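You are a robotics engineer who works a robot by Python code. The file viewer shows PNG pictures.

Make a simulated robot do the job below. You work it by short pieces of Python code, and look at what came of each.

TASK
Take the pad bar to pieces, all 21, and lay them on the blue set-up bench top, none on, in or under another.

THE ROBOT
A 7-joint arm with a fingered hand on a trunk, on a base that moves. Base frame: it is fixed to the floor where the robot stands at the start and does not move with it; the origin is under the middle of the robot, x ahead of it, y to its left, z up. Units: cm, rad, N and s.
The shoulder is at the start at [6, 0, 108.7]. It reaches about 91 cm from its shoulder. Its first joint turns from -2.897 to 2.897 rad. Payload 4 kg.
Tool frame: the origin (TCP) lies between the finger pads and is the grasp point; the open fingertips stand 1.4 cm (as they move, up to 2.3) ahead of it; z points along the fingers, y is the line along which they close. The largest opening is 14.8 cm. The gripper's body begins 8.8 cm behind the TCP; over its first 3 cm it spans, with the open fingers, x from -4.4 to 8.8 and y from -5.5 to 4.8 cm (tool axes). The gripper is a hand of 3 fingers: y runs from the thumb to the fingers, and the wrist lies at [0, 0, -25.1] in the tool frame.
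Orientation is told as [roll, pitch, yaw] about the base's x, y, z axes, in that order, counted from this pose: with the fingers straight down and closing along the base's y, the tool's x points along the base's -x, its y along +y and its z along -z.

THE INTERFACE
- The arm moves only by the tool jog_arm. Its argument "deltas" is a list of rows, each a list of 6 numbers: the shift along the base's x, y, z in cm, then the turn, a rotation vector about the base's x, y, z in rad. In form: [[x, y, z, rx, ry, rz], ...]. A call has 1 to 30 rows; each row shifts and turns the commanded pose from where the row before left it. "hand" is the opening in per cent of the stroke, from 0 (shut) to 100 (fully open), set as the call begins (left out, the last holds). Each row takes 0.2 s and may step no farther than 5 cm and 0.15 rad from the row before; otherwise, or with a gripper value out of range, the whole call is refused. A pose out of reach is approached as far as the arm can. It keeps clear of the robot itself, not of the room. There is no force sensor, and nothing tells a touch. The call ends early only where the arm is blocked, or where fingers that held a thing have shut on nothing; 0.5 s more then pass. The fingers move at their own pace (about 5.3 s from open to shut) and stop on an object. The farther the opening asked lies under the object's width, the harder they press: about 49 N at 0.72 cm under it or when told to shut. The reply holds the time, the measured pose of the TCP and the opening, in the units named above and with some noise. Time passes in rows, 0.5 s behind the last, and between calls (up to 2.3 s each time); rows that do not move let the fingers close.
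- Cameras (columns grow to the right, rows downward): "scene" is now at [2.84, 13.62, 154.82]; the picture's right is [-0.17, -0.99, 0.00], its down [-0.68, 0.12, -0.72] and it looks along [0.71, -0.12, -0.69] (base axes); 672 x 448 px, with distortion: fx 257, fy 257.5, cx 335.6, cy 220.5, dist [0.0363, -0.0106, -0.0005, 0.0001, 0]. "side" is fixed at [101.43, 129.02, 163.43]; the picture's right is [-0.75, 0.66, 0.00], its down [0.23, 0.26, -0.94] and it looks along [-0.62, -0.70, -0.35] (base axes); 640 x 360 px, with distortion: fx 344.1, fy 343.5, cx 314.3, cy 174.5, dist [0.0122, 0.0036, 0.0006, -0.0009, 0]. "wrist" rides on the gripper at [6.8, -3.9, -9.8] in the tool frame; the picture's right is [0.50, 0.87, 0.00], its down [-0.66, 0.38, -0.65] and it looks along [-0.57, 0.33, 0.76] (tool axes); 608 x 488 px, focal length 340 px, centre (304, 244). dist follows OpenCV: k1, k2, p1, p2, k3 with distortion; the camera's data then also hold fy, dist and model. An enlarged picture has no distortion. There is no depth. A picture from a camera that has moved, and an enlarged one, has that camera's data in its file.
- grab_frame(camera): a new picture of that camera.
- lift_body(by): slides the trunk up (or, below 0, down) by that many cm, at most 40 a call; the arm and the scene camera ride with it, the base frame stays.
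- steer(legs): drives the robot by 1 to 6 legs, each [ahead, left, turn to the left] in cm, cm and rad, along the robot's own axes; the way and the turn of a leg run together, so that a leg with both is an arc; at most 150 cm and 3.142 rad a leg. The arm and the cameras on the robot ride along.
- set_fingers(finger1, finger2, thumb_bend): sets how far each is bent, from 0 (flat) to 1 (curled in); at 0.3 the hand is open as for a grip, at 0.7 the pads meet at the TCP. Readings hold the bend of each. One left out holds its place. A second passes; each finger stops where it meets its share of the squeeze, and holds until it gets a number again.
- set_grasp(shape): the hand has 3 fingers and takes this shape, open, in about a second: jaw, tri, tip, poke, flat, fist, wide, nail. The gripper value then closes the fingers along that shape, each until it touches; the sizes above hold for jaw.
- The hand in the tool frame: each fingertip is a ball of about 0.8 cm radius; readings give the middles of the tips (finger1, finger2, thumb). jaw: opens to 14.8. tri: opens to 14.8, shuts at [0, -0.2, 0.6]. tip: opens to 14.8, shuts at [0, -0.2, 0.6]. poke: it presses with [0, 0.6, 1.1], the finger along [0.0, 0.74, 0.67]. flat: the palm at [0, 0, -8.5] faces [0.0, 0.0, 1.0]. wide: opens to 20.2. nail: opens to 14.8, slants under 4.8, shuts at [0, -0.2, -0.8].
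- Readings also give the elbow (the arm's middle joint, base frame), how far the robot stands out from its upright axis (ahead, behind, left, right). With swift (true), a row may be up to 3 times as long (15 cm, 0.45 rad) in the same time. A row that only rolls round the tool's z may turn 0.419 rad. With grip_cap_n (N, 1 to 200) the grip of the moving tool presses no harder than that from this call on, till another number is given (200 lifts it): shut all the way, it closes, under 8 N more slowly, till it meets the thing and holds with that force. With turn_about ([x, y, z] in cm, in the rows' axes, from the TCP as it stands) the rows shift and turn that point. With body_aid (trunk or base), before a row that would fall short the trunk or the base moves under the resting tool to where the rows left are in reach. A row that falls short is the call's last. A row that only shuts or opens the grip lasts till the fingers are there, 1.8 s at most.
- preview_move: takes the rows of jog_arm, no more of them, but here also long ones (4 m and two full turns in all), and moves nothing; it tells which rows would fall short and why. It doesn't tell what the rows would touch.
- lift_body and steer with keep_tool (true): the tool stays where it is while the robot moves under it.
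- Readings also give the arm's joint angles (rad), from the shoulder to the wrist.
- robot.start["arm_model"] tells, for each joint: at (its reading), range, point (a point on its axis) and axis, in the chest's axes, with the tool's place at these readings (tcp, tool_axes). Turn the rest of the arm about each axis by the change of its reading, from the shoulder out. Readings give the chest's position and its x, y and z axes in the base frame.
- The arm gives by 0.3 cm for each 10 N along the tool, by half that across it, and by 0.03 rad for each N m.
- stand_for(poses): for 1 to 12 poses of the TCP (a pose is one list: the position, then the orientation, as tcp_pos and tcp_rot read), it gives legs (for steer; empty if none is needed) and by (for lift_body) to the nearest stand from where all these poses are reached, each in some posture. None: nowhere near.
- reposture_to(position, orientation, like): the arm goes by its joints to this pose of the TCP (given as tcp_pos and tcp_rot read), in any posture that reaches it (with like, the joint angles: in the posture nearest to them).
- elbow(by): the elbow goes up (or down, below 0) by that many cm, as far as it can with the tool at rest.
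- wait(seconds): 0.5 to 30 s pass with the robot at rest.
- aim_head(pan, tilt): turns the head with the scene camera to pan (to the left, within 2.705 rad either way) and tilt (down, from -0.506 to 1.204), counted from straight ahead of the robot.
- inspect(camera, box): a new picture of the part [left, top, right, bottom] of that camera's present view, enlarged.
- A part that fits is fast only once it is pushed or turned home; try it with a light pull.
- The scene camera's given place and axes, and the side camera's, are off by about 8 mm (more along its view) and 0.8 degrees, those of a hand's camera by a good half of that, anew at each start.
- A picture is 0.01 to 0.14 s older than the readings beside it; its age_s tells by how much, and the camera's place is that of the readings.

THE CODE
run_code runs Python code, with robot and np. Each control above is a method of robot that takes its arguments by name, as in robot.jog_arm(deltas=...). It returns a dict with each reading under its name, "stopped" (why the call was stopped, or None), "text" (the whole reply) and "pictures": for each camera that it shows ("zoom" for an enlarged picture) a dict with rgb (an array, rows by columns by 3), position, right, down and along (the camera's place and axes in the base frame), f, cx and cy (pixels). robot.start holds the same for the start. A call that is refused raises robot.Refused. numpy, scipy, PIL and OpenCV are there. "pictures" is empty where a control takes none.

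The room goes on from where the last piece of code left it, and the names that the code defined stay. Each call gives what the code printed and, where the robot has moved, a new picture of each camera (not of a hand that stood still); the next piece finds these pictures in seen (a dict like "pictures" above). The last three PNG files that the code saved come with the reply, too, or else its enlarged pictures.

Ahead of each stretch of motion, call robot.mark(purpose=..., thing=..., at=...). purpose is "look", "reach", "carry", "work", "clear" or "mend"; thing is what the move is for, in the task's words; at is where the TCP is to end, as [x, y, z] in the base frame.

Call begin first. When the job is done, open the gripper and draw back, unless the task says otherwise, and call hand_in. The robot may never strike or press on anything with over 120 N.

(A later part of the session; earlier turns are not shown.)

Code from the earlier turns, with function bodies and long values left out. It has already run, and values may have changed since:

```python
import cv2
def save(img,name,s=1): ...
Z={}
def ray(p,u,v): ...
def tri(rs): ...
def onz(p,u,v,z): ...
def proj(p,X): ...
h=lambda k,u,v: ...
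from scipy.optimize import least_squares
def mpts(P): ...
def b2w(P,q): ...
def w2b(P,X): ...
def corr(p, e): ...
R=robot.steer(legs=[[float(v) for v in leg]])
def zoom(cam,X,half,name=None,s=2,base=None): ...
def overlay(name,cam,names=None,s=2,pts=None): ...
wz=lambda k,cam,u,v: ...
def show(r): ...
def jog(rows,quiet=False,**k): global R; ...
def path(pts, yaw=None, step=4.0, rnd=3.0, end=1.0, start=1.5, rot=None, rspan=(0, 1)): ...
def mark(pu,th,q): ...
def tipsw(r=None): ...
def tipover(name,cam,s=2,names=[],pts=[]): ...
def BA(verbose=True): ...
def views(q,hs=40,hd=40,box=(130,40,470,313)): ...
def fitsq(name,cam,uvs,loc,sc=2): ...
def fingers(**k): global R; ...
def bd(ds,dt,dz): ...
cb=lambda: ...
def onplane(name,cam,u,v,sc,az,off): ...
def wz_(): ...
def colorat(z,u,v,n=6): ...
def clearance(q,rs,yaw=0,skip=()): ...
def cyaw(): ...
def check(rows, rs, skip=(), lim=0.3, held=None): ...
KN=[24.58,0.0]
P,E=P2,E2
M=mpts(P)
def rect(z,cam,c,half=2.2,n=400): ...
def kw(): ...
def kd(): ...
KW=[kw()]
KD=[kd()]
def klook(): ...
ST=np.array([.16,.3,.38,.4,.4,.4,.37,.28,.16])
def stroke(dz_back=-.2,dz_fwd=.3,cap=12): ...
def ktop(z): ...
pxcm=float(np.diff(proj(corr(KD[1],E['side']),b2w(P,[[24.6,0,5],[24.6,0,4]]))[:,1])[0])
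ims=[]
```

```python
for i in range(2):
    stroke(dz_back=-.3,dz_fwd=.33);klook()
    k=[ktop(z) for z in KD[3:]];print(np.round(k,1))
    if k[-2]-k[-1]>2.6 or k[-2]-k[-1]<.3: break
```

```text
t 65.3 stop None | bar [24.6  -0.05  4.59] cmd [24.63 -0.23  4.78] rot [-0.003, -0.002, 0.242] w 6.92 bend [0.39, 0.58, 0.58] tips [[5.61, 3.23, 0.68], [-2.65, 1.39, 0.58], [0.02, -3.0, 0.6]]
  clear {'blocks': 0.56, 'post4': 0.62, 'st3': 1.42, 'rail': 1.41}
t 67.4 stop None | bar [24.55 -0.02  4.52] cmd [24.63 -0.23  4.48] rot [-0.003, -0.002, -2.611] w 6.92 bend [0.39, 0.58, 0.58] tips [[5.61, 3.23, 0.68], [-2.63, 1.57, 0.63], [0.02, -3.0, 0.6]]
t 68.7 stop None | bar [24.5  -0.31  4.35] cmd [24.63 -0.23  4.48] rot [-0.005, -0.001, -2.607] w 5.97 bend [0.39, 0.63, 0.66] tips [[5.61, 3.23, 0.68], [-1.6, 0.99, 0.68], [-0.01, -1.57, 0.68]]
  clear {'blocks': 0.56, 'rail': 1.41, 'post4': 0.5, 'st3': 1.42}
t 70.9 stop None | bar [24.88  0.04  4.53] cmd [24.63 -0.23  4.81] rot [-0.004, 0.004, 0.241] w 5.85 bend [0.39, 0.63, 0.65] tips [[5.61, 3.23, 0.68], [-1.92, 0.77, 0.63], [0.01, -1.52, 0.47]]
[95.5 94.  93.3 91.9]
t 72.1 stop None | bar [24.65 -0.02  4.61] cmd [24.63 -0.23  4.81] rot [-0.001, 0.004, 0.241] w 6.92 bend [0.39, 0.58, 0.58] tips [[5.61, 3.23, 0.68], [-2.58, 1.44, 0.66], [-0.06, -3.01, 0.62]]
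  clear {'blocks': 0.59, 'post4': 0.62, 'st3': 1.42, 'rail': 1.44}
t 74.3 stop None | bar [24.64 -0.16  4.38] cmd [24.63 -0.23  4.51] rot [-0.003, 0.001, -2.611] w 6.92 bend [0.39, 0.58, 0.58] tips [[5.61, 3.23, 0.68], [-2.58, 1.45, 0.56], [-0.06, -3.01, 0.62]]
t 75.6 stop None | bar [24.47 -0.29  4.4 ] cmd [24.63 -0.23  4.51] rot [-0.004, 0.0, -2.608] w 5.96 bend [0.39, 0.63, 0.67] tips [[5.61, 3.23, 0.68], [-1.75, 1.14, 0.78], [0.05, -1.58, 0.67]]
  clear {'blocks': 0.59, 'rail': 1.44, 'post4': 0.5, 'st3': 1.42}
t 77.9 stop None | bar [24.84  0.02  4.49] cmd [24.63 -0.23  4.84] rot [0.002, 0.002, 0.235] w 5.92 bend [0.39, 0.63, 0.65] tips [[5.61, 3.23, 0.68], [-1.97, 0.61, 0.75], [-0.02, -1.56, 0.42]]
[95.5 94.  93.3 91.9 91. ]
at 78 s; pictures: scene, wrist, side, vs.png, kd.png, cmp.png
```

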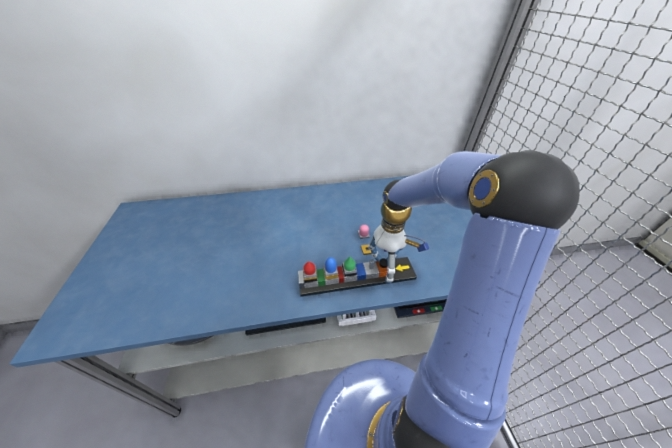

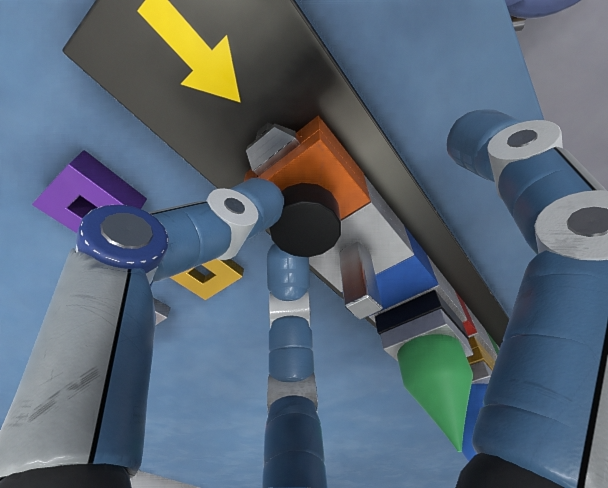

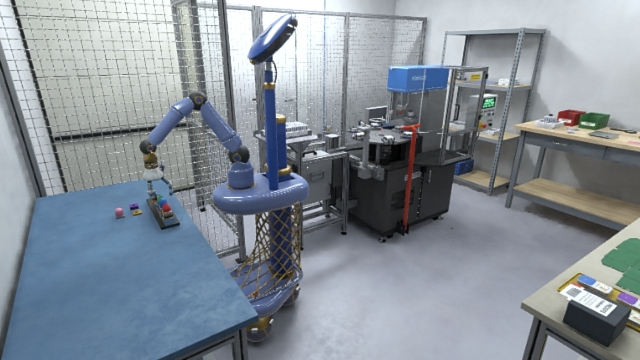

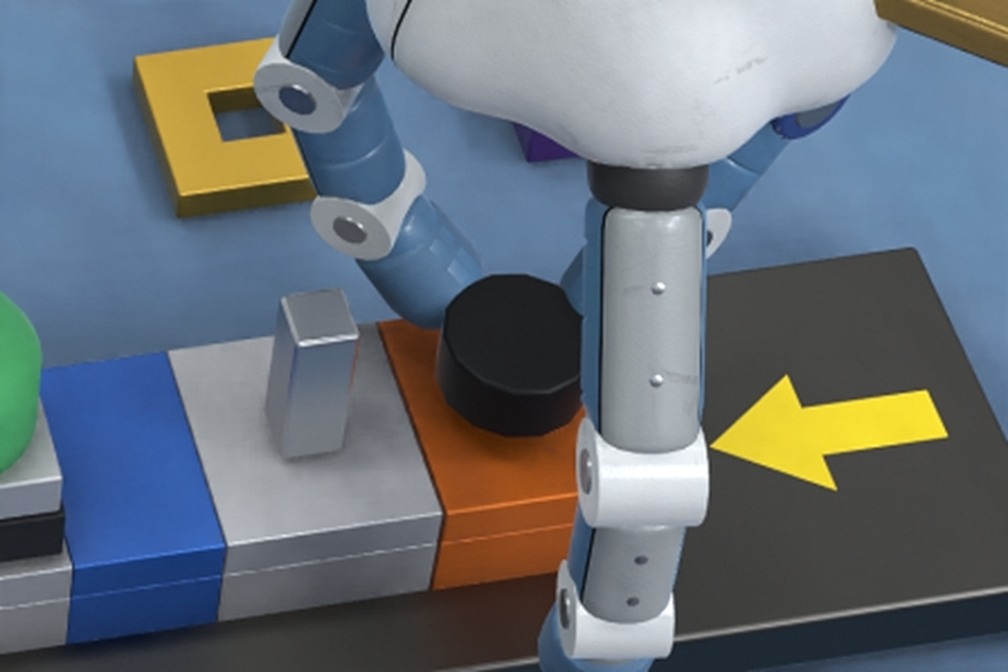

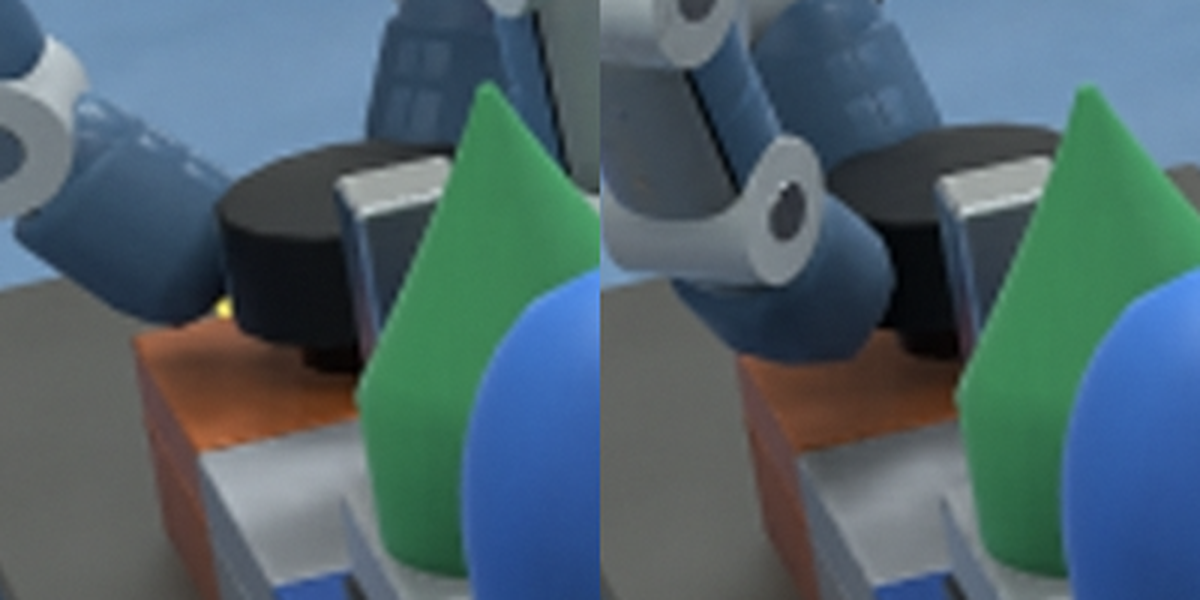

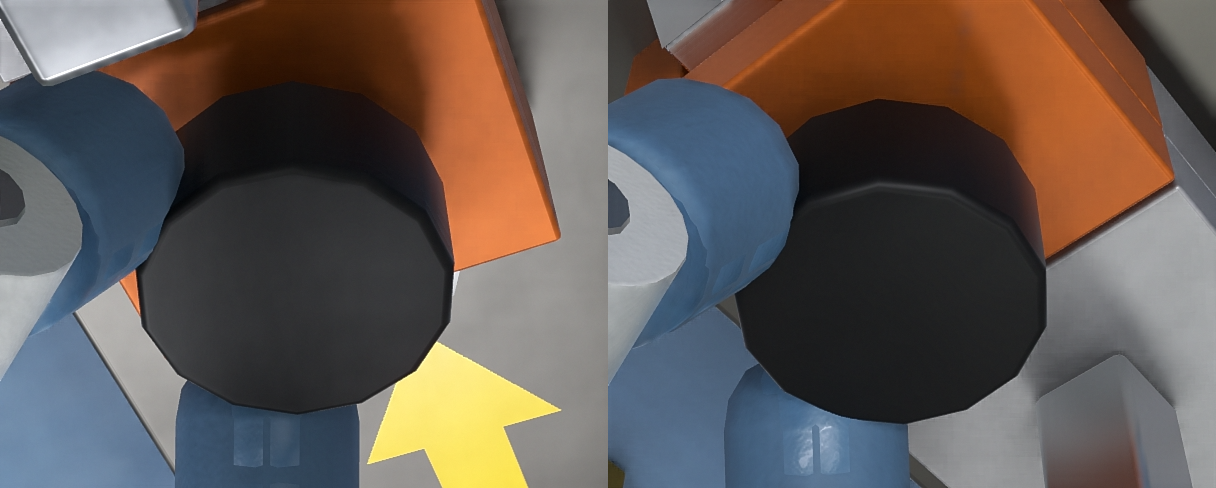

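```python
for i in range(2):
    stroke(dz_back=-.26,dz_fwd=.3);klook()
    k=[ktop(z) for z in KD[3:]];print(np.round(k,1))
    if k[-2]-k[-1]>2.2 or k[-2]-k[-1]<.4: break
```

```text
t 78.9 stop None | bar [24.61 -0.09  4.71] cmd [24.63 -0.23  4.84] rot [0.0, 0.003, 0.239] w 6.92 bend [0.39, 0.58, 0.57] tips [[5.61, 3.23, 0.68], [-2.63, 1.38, 0.59], [0.04, -2.95, 0.48]]
  clear {'blocks': 0.66, 'post4': 0.62, 'st3': 1.42}
t 81.2 stop None | bar [24.66 -0.21  4.57] cmd [24.63 -0.23  4.58] rot [0.0, 0.001, -2.611] w 6.92 bend [0.39, 0.58, 0.58] tips [[5.61, 3.23, 0.68], [-2.66, 1.52, 0.55], [0.06, -3.03, 0.59]]
t 82.4 stop None | bar [24.57 -0.22  4.52] cmd [24.63 -0.23  4.58] rot [-0.001, 0.001, -2.607] w 6.0 bend [0.39, 0.64, 0.66] tips [[5.61, 3.23, 0.68], [-1.55, 0.96, 0.63], [-0.01, -1.66, 0.69]]
  clear {'blocks': 0.66, 'post4': 0.5, 'st3': 1.42}
t 84.6 stop None | bar [24.96  0.1   4.61] cmd [24.63 -0.23  4.88] rot [-0.006, 0.002, 0.239] w 5.9 bend [0.39, 0.63, 0.65] tips [[5.61, 3.23, 0.68], [-2.04, 0.61, 0.7], [0.03, -1.58, 0.55]]
[95.5 94.  93.3 91.9 91.  89.7]
t 85.5 stop None | bar [24.47 -0.12  4.78] cmd [24.63 -0.23  4.88] rot [-0.004, 0.001, 0.242] w 6.89 bend [0.39, 0.59, 0.58] tips [[5.61, 3.23, 0.68], [-2.6, 1.18, 0.7], [0.05, -2.99, 0.55]]
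  clear {'blocks': 0.7, 'post4': 0.62, 'st3': 1.42}
t 87.8 stop None | bar [24.68 -0.21  4.45] cmd [24.63 -0.23  4.62] rot [-0.004, 0.003, -2.616] w 6.92 bend [0.39, 0.58, 0.58] tips [[5.61, 3.23, 0.68], [-2.5, 1.5, 0.58], [-0.06, -3.04, 0.72]]
t 89.0 stop None | bar [24.49 -0.39  4.5 ] cmd [24.63 -0.23  4.62] rot [-0.007, 0.001, -2.607] w 5.95 bend [0.39, 0.64, 0.67] tips [[5.61, 3.23, 0.68], [-1.64, 0.97, 0.66], [-0.06, -1.61, 0.69]]
  clear {'blocks': 0.7, 'post4': 0.5, 'st3': 1.42}
t 91.2 stop None | bar [24.91  0.18  4.66] cmd [24.63 -0.23  4.92] rot [-0.002, -0.003, 0.241] w 5.88 bend [0.39, 0.63, 0.65] tips [[5.61, 3.23, 0.68], [-2.0, 0.51, 0.68], [0.1, -1.46, 0.49]]
[95.5 94.  93.3 91.9 91.  89.7 89. ]
at 91 s; pictures: scene, wrist, side, vs.png, kd.png, cmp.png
```

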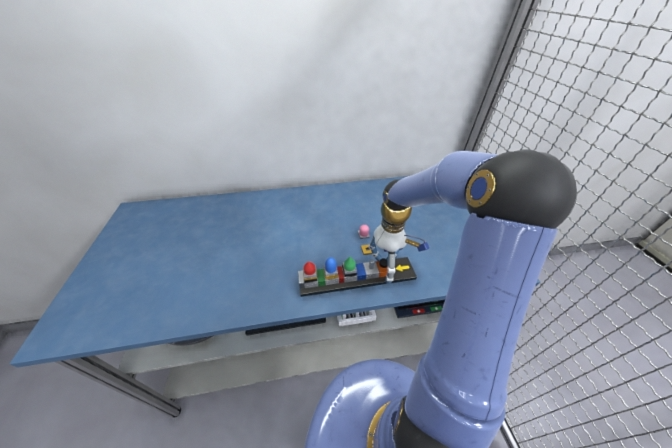

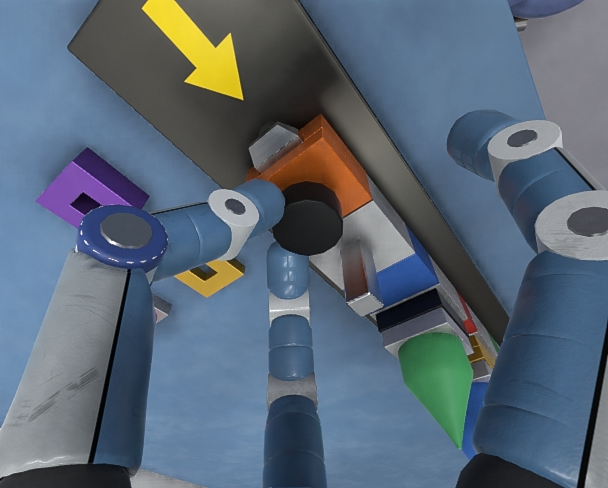

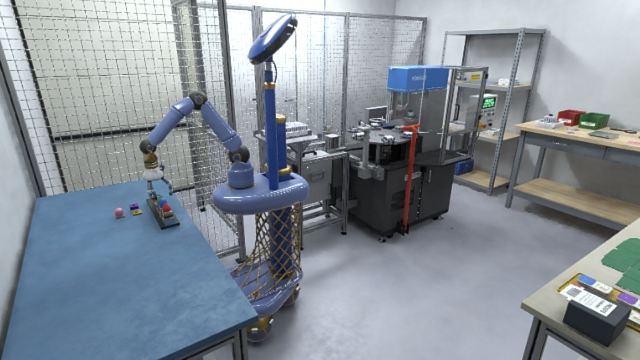

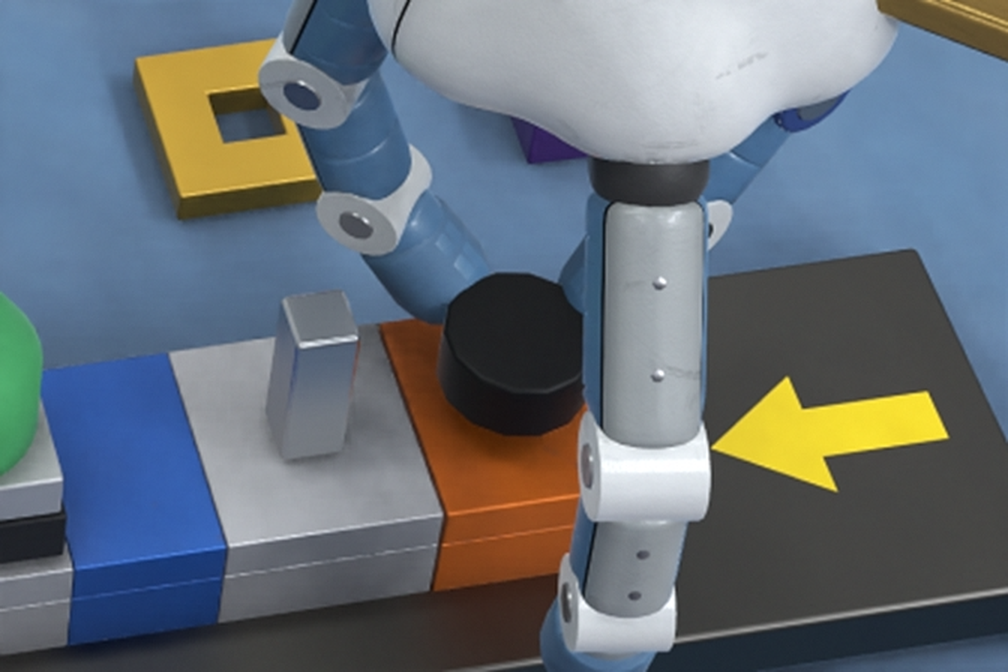

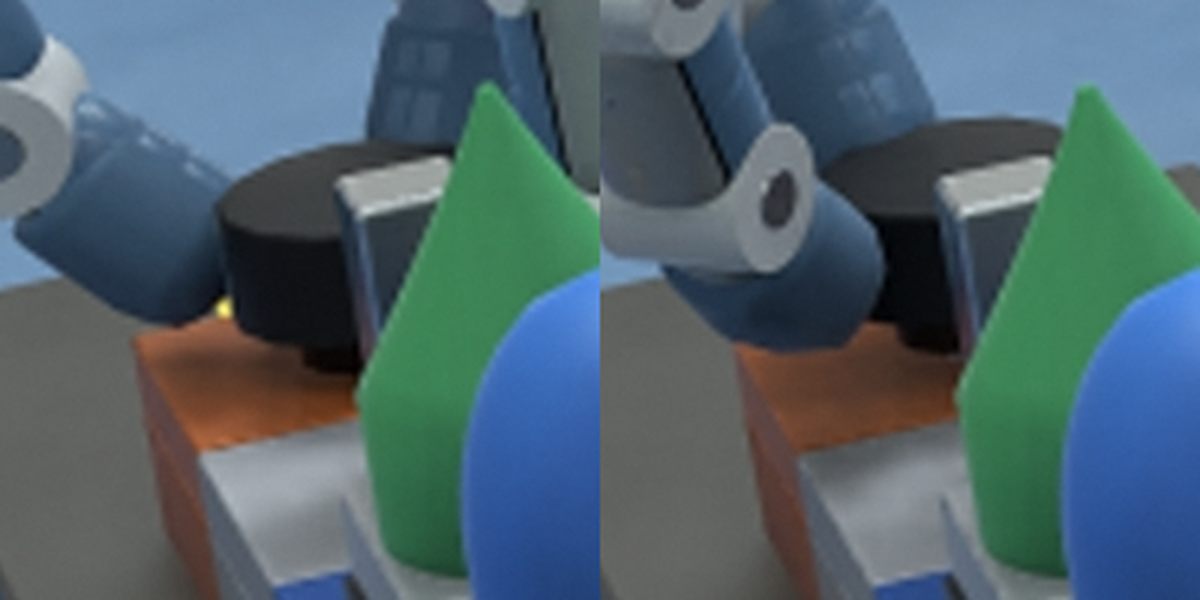

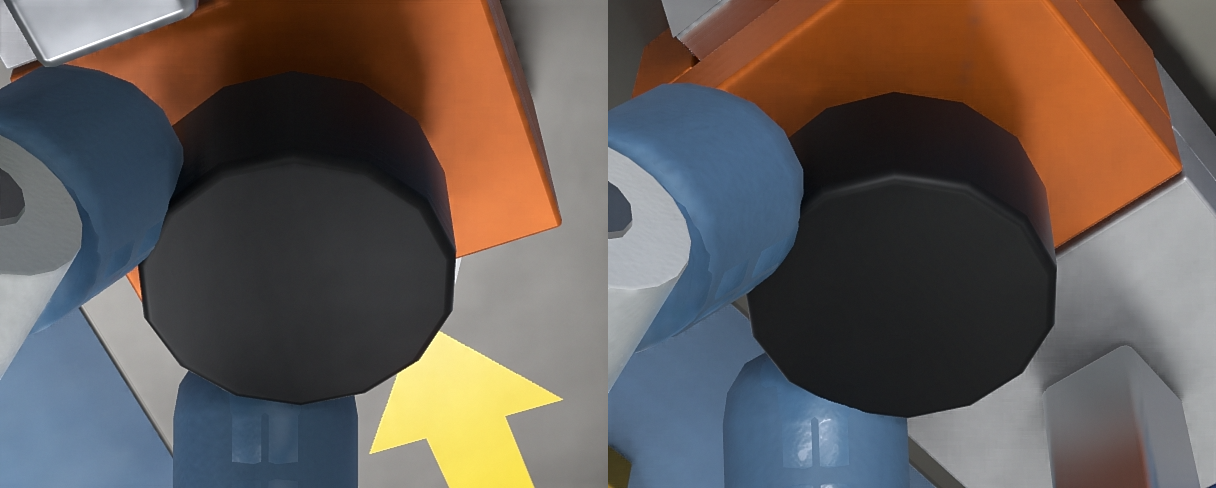

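```python
import io,contextlib
def go_on(n):
    for i in range(n):
        k=[ktop(z) for z in KD[3:]];x=np.arange(len(k));pred=np.polyval(np.polyfit(x,k,1),len(k))
        with contextlib.redirect_stdout(io.StringIO()):
            stroke(dz_back=-.265,dz_fwd=.3);klook()
        show(R);v=ktop(KD[-1]);print(len(k)+1,'strokes',round(v,1),'expected',round(pred,1))
        if abs(v-pred)>.7: break
go_on(4)
```

```text
t 98.1 stop None | bar [24.96  0.1   4.76] cmd [24.63 -0.23  4.95] rot [-0.007, 0.005, 0.242] w 5.9 bend [0.39, 0.63, 0.65] tips [[5.61, 3.23, 0.68], [-2.04, 0.73, 0.75], [-0.02, -1.51, 0.5]]
8 strokes 87.5 expected 87.7
t 105.1 stop None | bar [24.8   0.12  4.68] cmd [24.63 -0.23  4.99] rot [-0.008, 0.002, 0.24] w 5.89 bend [0.39, 0.62, 0.66] tips [[5.61, 3.23, 0.68], [-1.91, 0.84, 0.84], [-0.02, -1.69, 0.59]]
9 strokes 86.6 expected 86.5
t 112.1 stop None | bar [24.98 -0.01  4.79] cmd [24.63 -0.23  5.02] rot [0.0, -0.001, 0.24] w 5.87 bend [0.39, 0.63, 0.65] tips [[5.61, 3.23, 0.68], [-2.04, 0.56, 0.68], [-0.02, -1.47, 0.59]]
10 strokes 85.1 expected 85.5
t 119.1 stop None | bar [24.52 -0.1   4.94] cmd [24.63 -0.23  5.06] rot [-0.002, 0.007, 0.247] w 5.89 bend [0.39, 0.62, 0.66] tips [[5.61, 3.23, 0.68], [-1.7, 1.39, 0.85], [0.0, -1.59, 0.62]]
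11 strokes 80.6 expected 84.2
at 119 s; pictures: scene, wrist, side, vs.png, kd.png, cmp.png
```

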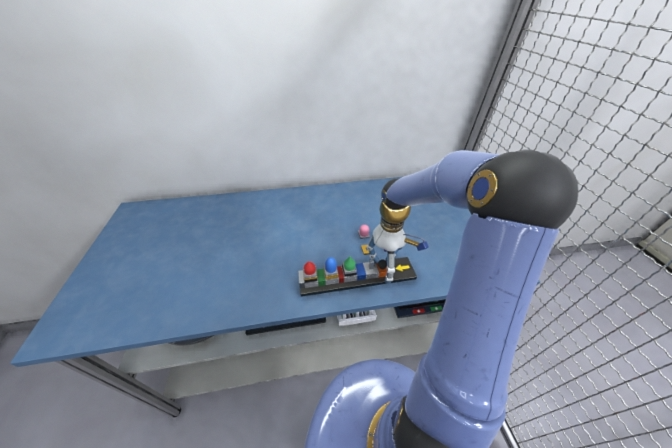

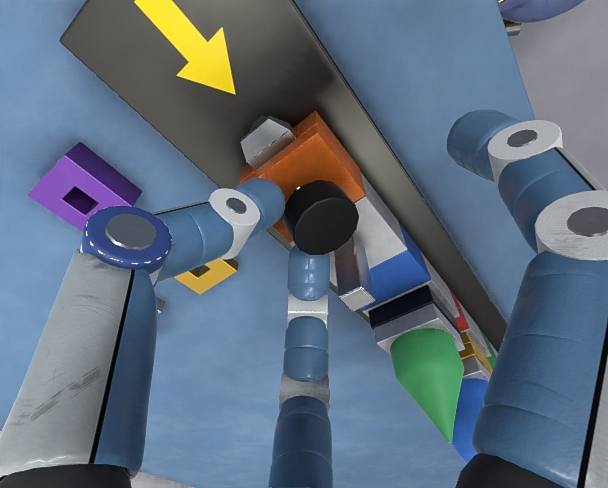

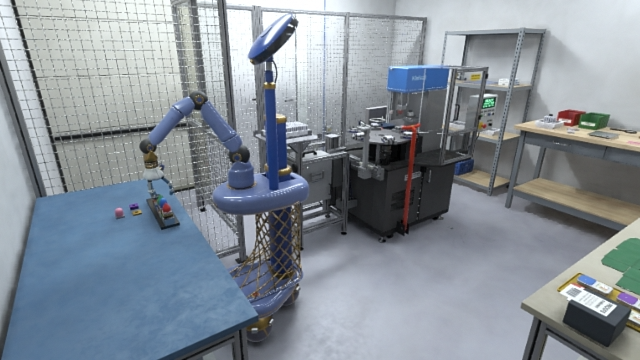

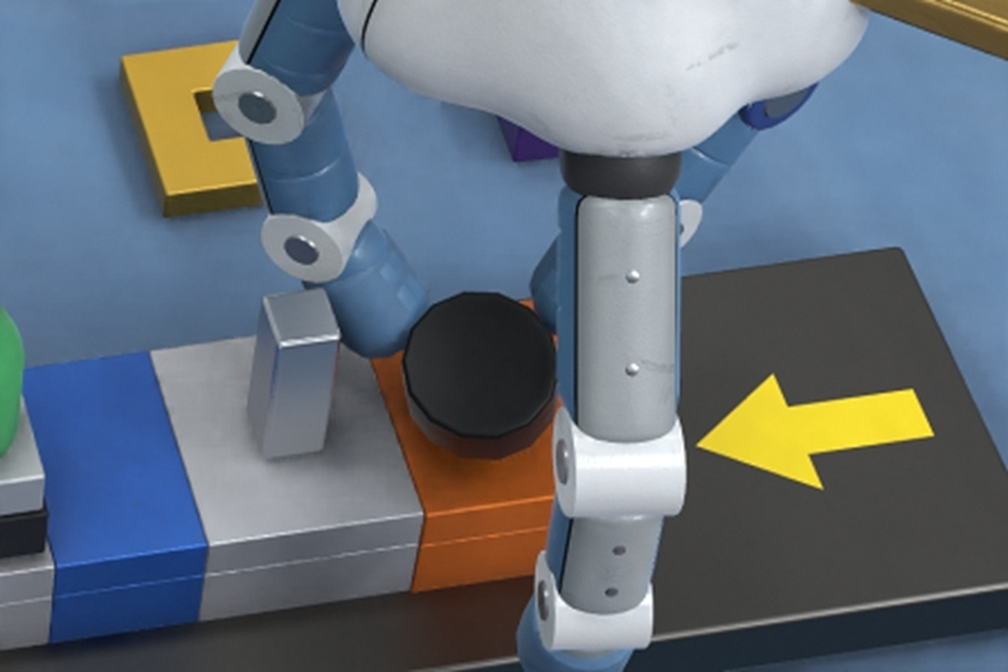

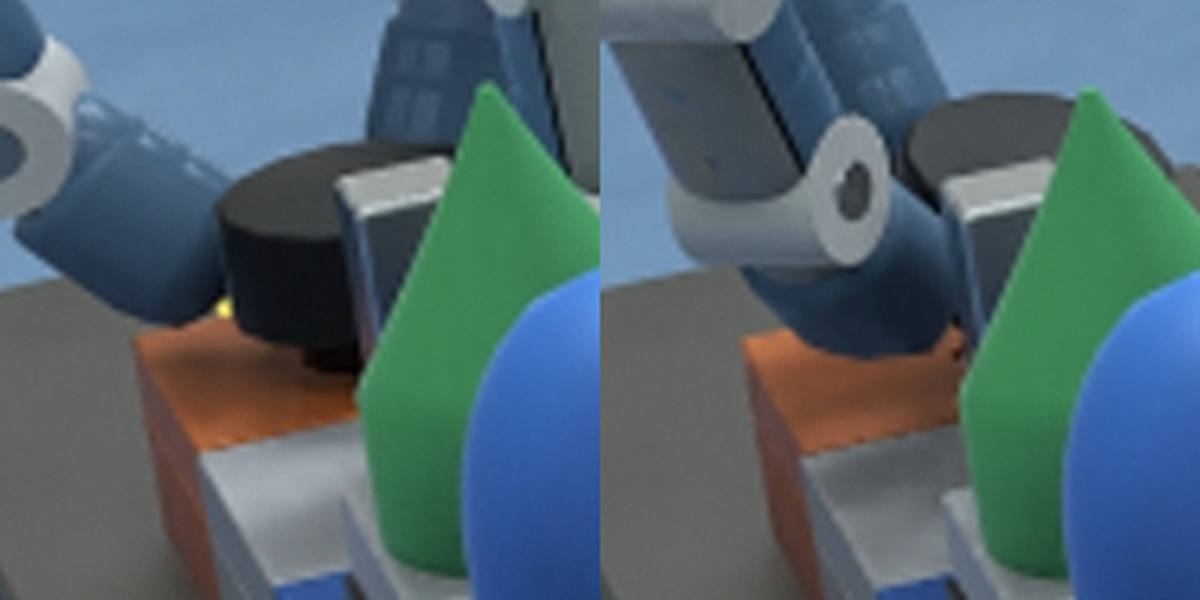

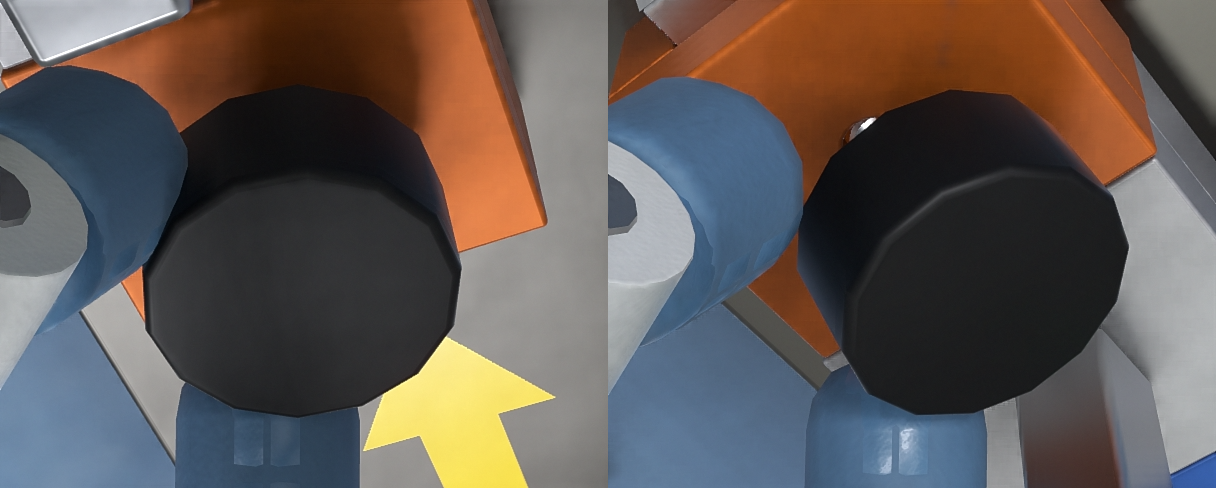

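```python
def knobfit(obs,x0):
    # obs: (pic, cam, uv points on the top rim, uv points on the bottom rim)
    def f(x):
        a=np.array([x[3],x[4],1.]);a/=np.linalg.norm(a);r=[]
        for z,cam,top,bot in obs:
            p=corr(z,E[cam])
            for pts,h in ((top,0),(bot,-1.35)):
                for uv in pts:
                    o,d=ray(p,*uv);o2=w2b(P,o);d=w2b(P,o+d)-o2;c=x[:3]+h*a
                    X=o2+d*((c-o2)@a)/(d@a);r.append(np.linalg.norm(X-c)-1.36)
        return r
    s=least_squares(f,x0);return s.x,np.abs(s.fun).max()
wt=[(u-608,v) for u,v in [(1012,168),(1077,168),(1116,198),(1128,246),(1117,304),(1086,351),(1035,391),(978,413),(918,414),(872,393),(846,353),(846,292),(881,233),(939,190)]]
wb=[(u-608,v) for u,v in [(1008,94),(952,90),(886,113),(831,153),(800,212)]]
st=[(u/1.5,v/1.5) for u,v in [(403,365),(414,327),(438,304),(466,293),(500,295),(533,308),(552,335),(556,372),(524,425),(493,436),(459,433),(428,418),(408,393)]]
x,e=knobfit([(KW[-1],'wrist',wt,wb),(Z['vs'],'scene',st,[])],[24.5,-.8,4.6,0,-.3]);print(x,e,np.degrees(np.arctan(np.hypot(*x[3:]))))
a=np.r_[x[3:],1];a/=np.linalg.norm(a)
for t in w2b(P,tipsw()):
    d=t-x[:3];print(t,'axial',d@a,'radial',np.linalg.norm(np.cross(d,a)))
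zoom('side',b2w(P,[24.6,0,4]),20,'vd',s=2)
```

```text
[23.81 -0.75  4.7  -0.21 -0.29] 0.05756656808930516 19.455740322651145
[23.58 -6.51  4.3 ] axial 1.2264566692311345 radial 5.6492219512233275
[22.61  0.96  4.08] axial -0.8086729263124727 radial 2.0261986986383107
[26.    0.48  4.33] axial -1.1050366565175995 radial 2.2837850929369807
at 119 s; pictures: vd.png
```

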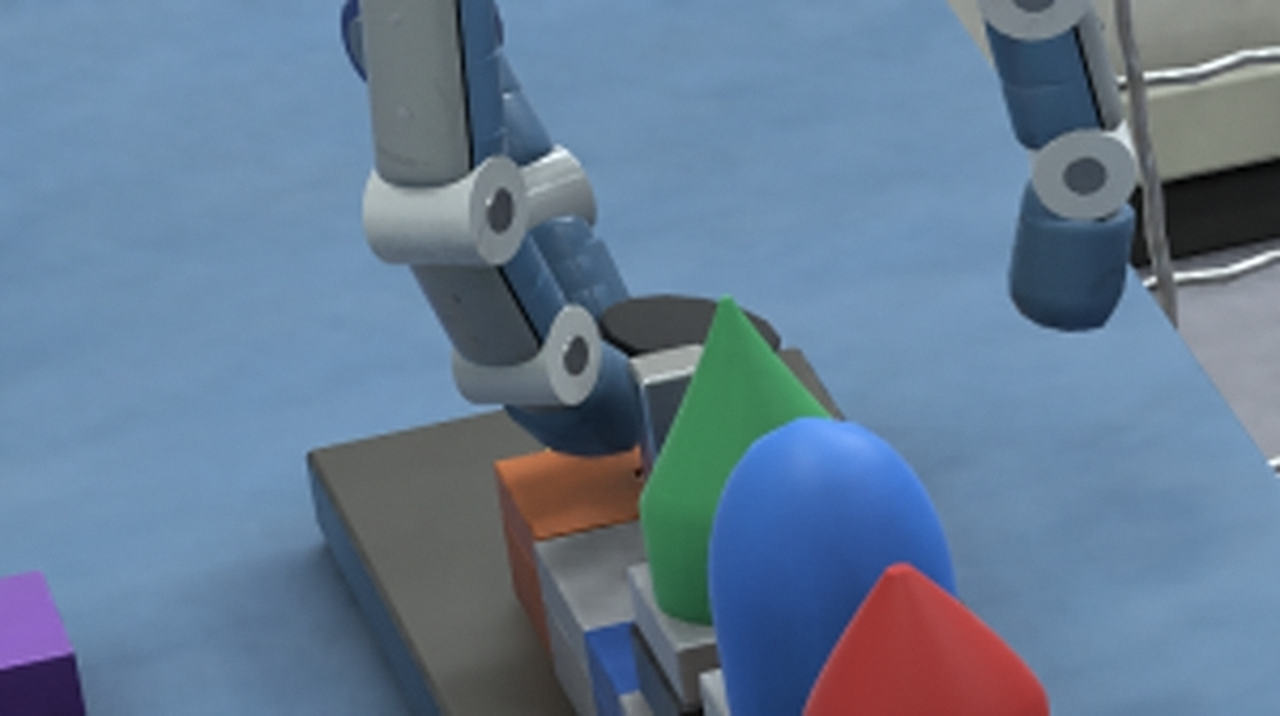

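```python
mark('reach','thumb screw',cb()+[-.1,-.1,-.35])
jog([bd(-.1,-.1,-.35)],grip_cap_n=9)
fingers(finger1=.65)
views([KN[0],0,4],hd=20,hs=30,box=(200,130,420,307))
```

```text
t 120.1 stop None | bar [24.64  0.08  4.83] cmd [24.53 -0.33  4.71] rot [-0.003, 0.002, 0.242] w 5.82 bend [0.39, 0.66, 0.66] tips [[5.61, 3.23, 0.68], [-1.42, 0.67, 0.6], [-0.03, -1.4, 0.49]]
t 121.4 stop None | bar [24.43 -0.12  4.65] cmd [24.53 -0.33  4.71] rot [-0.001, 0.002, 0.242] w 3.64 bend [0.51, 0.64, 0.65] tips [[3.75, 2.0, 0.85], [-1.49, 1.04, 0.62], [-0.03, -1.4, 0.49]]
at 121 s; pictures: scene, wrist, side, vs.png, vd.png, vw.png
```

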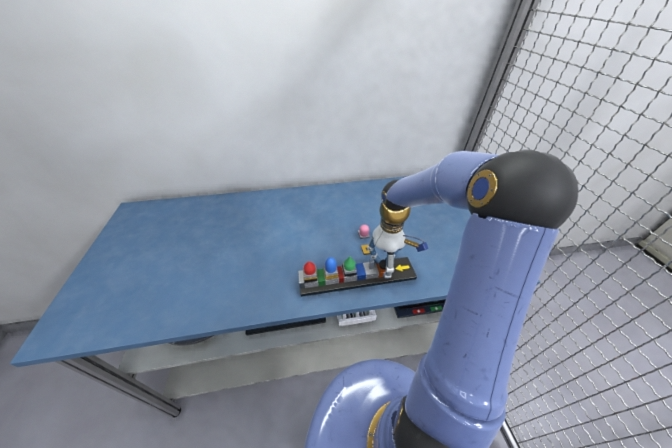

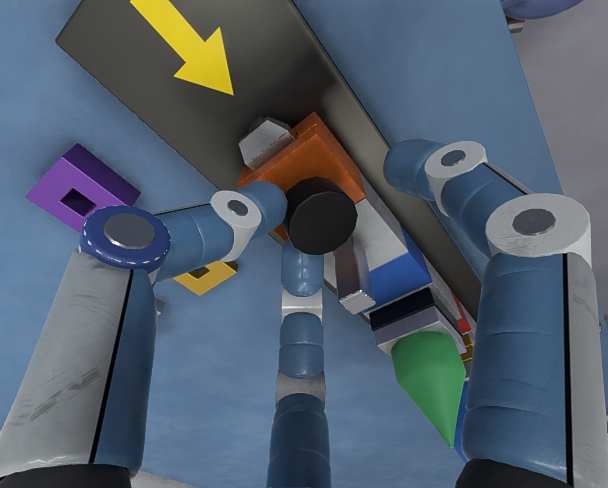

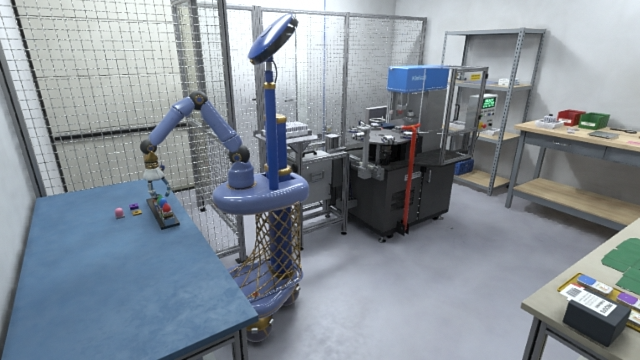

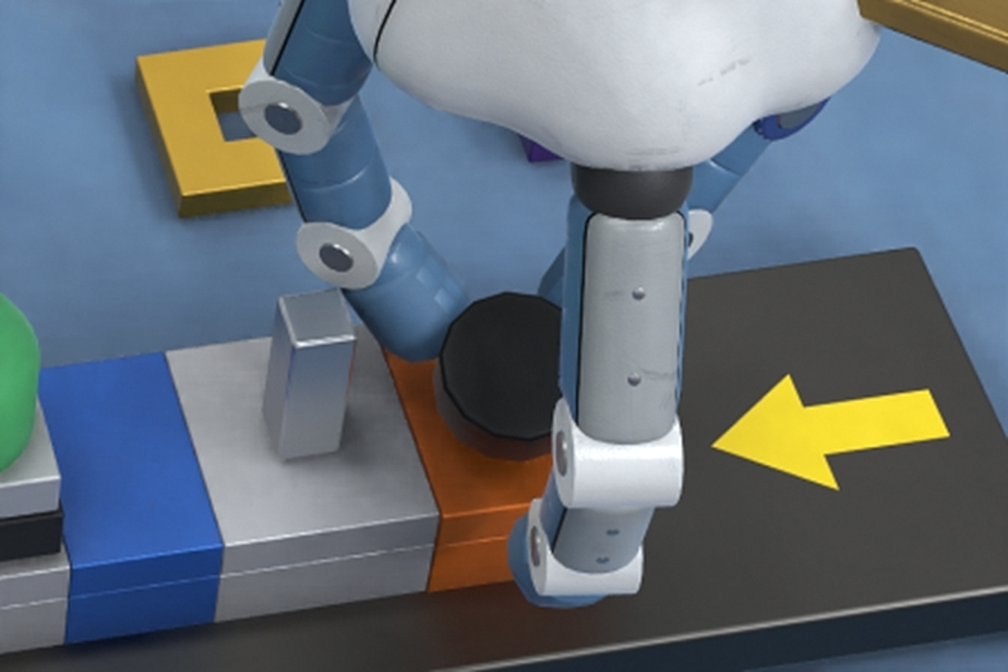

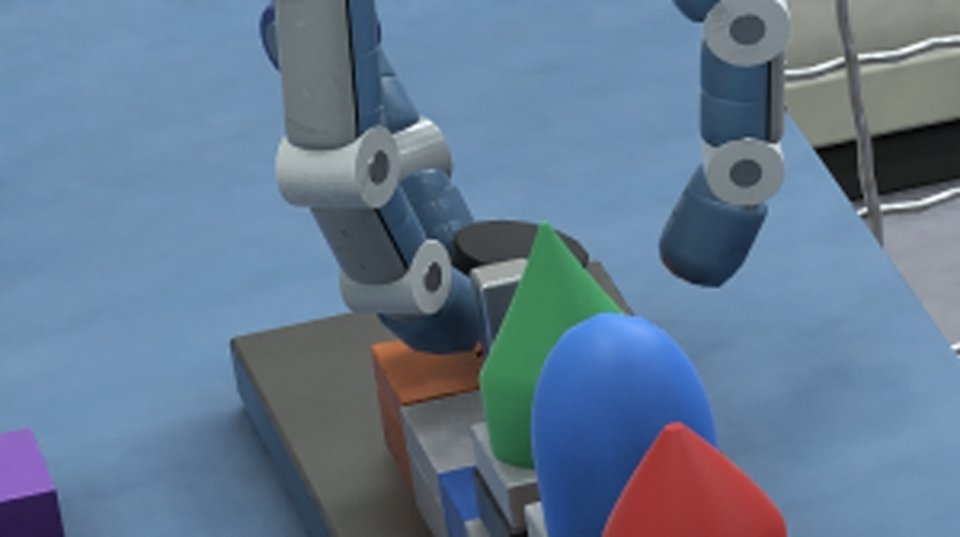

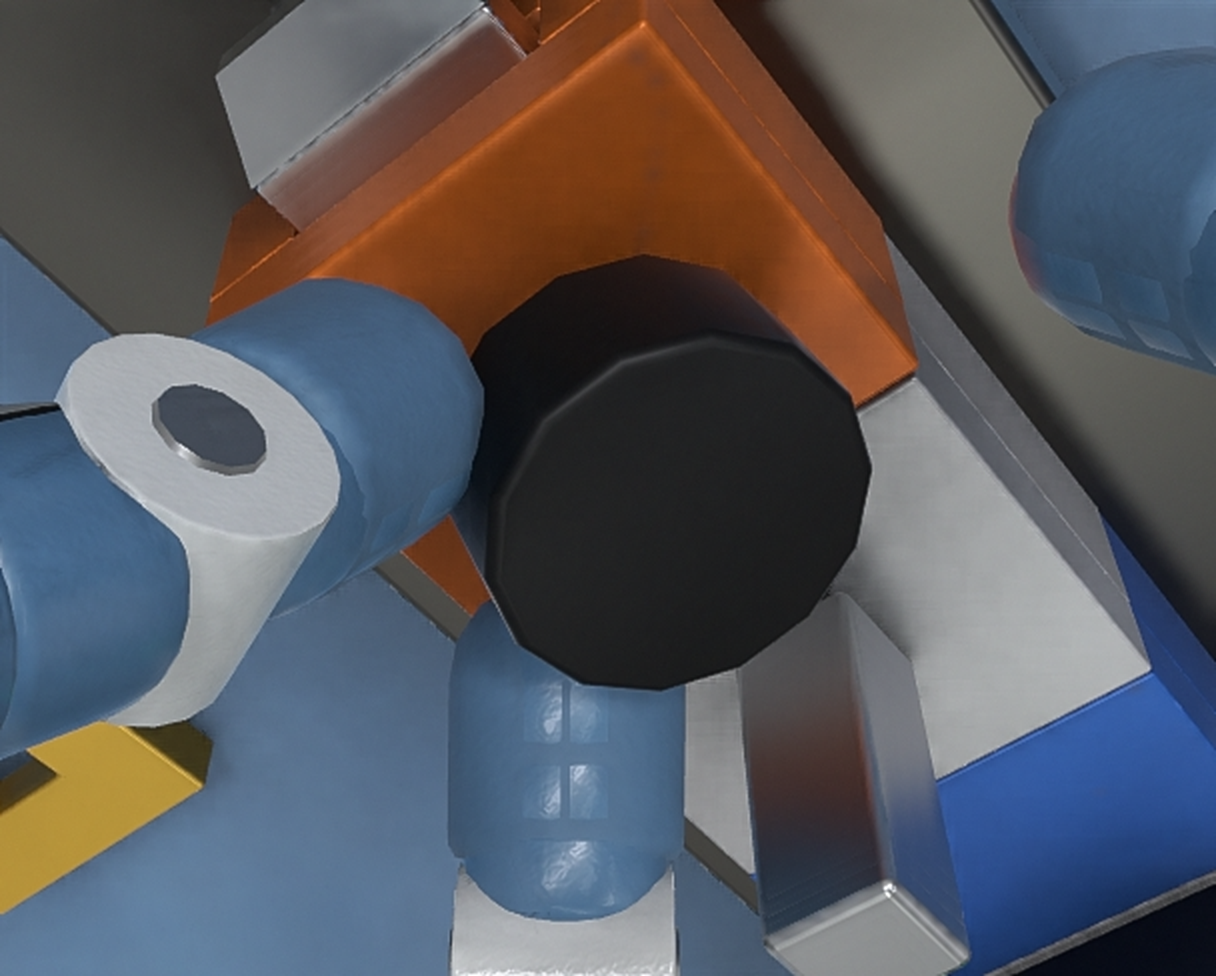

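```python
views([KN[0],0,4],hd=20,hs=30,box=(200,130,420,307))
```

```text
at 121 s; pictures: vs.png, vd.png, vw.png
```

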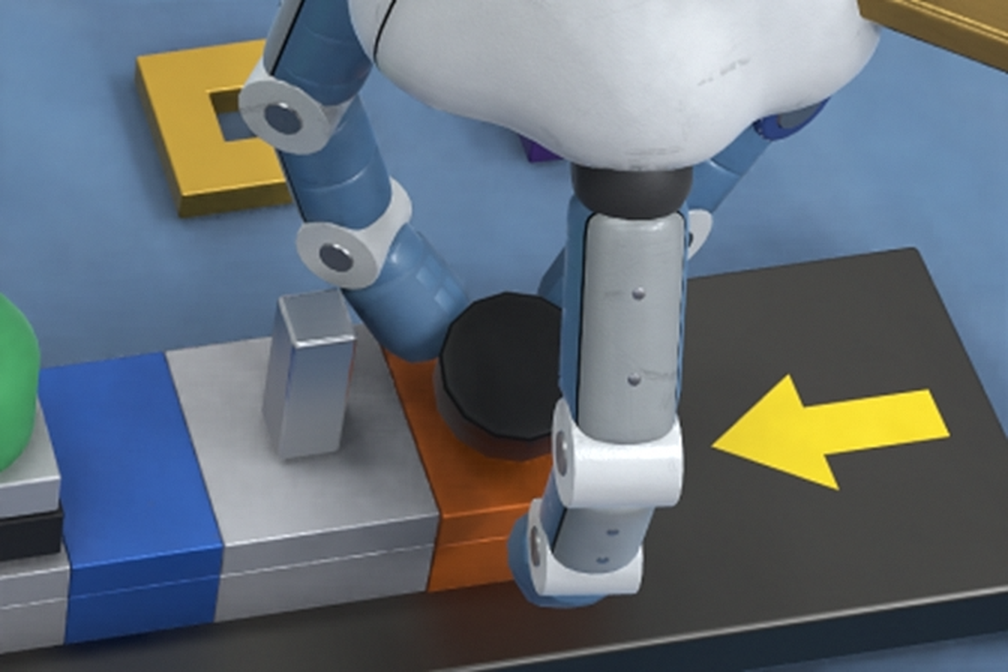

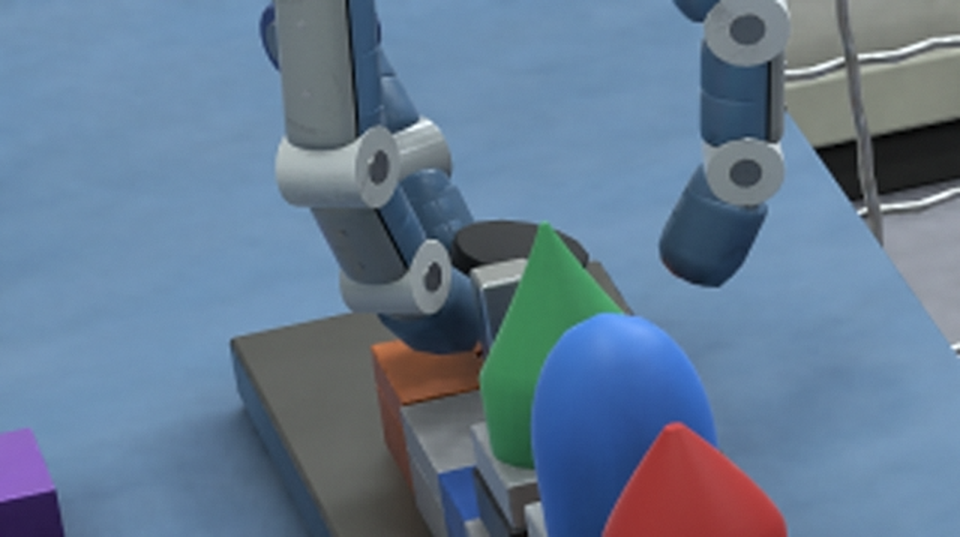

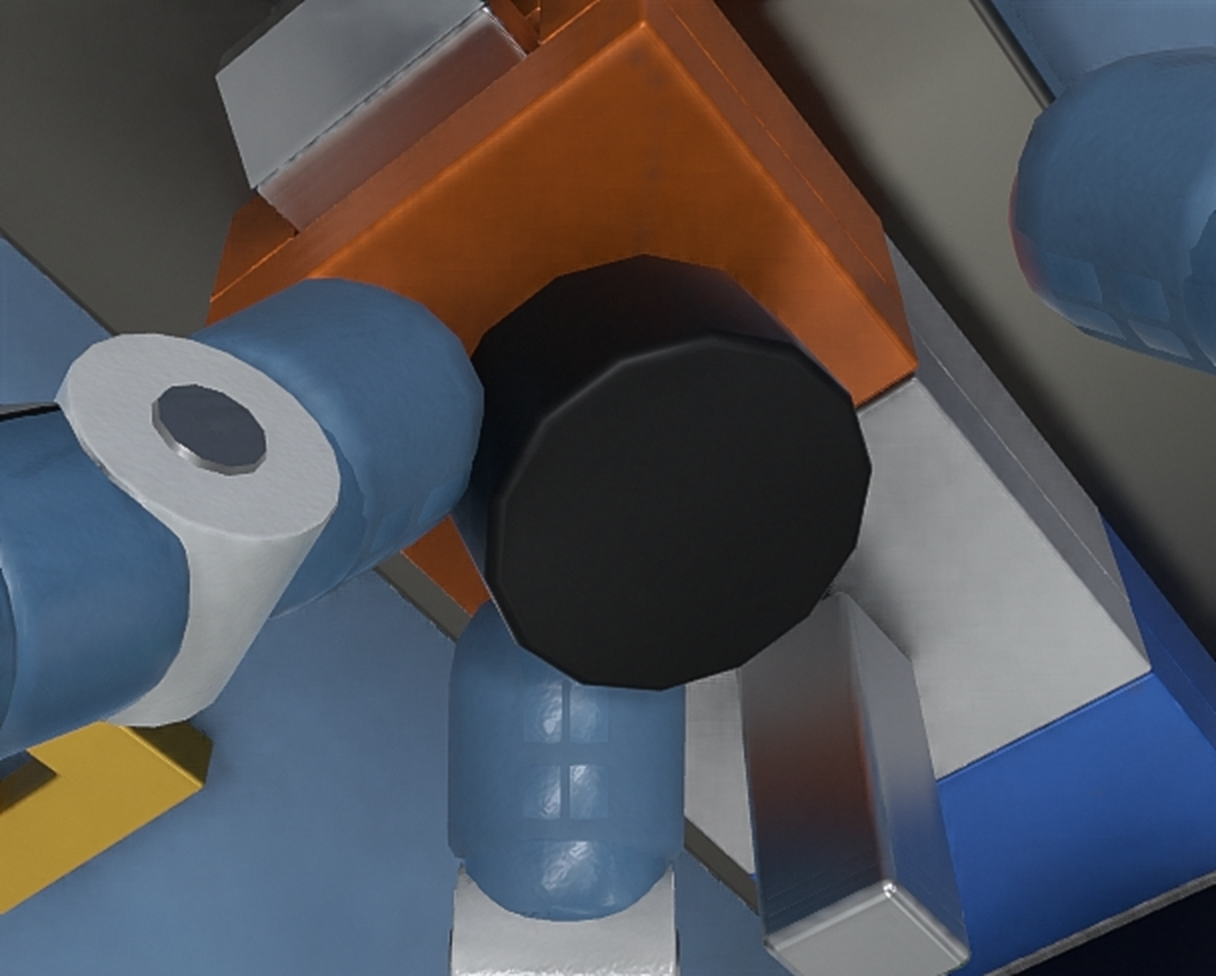

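```python
fingers(finger1=.65)
views([KN[0],0,4],hd=20,hs=30,box=(200,130,420,307))
```

```text
t 122.4 stop None | bar [24.4  -0.12  4.63] cmd [24.53 -0.33  4.71] rot [-0.001, 0.002, 0.242] w 2.42 bend [0.58, 0.65, 0.65] tips [[2.46, 1.41, 0.86], [-1.38, 0.86, 0.62], [0.05, -1.56, 0.56]]
at 122 s; pictures: scene, wrist, side, vs.png, vd.png, vw.png
```

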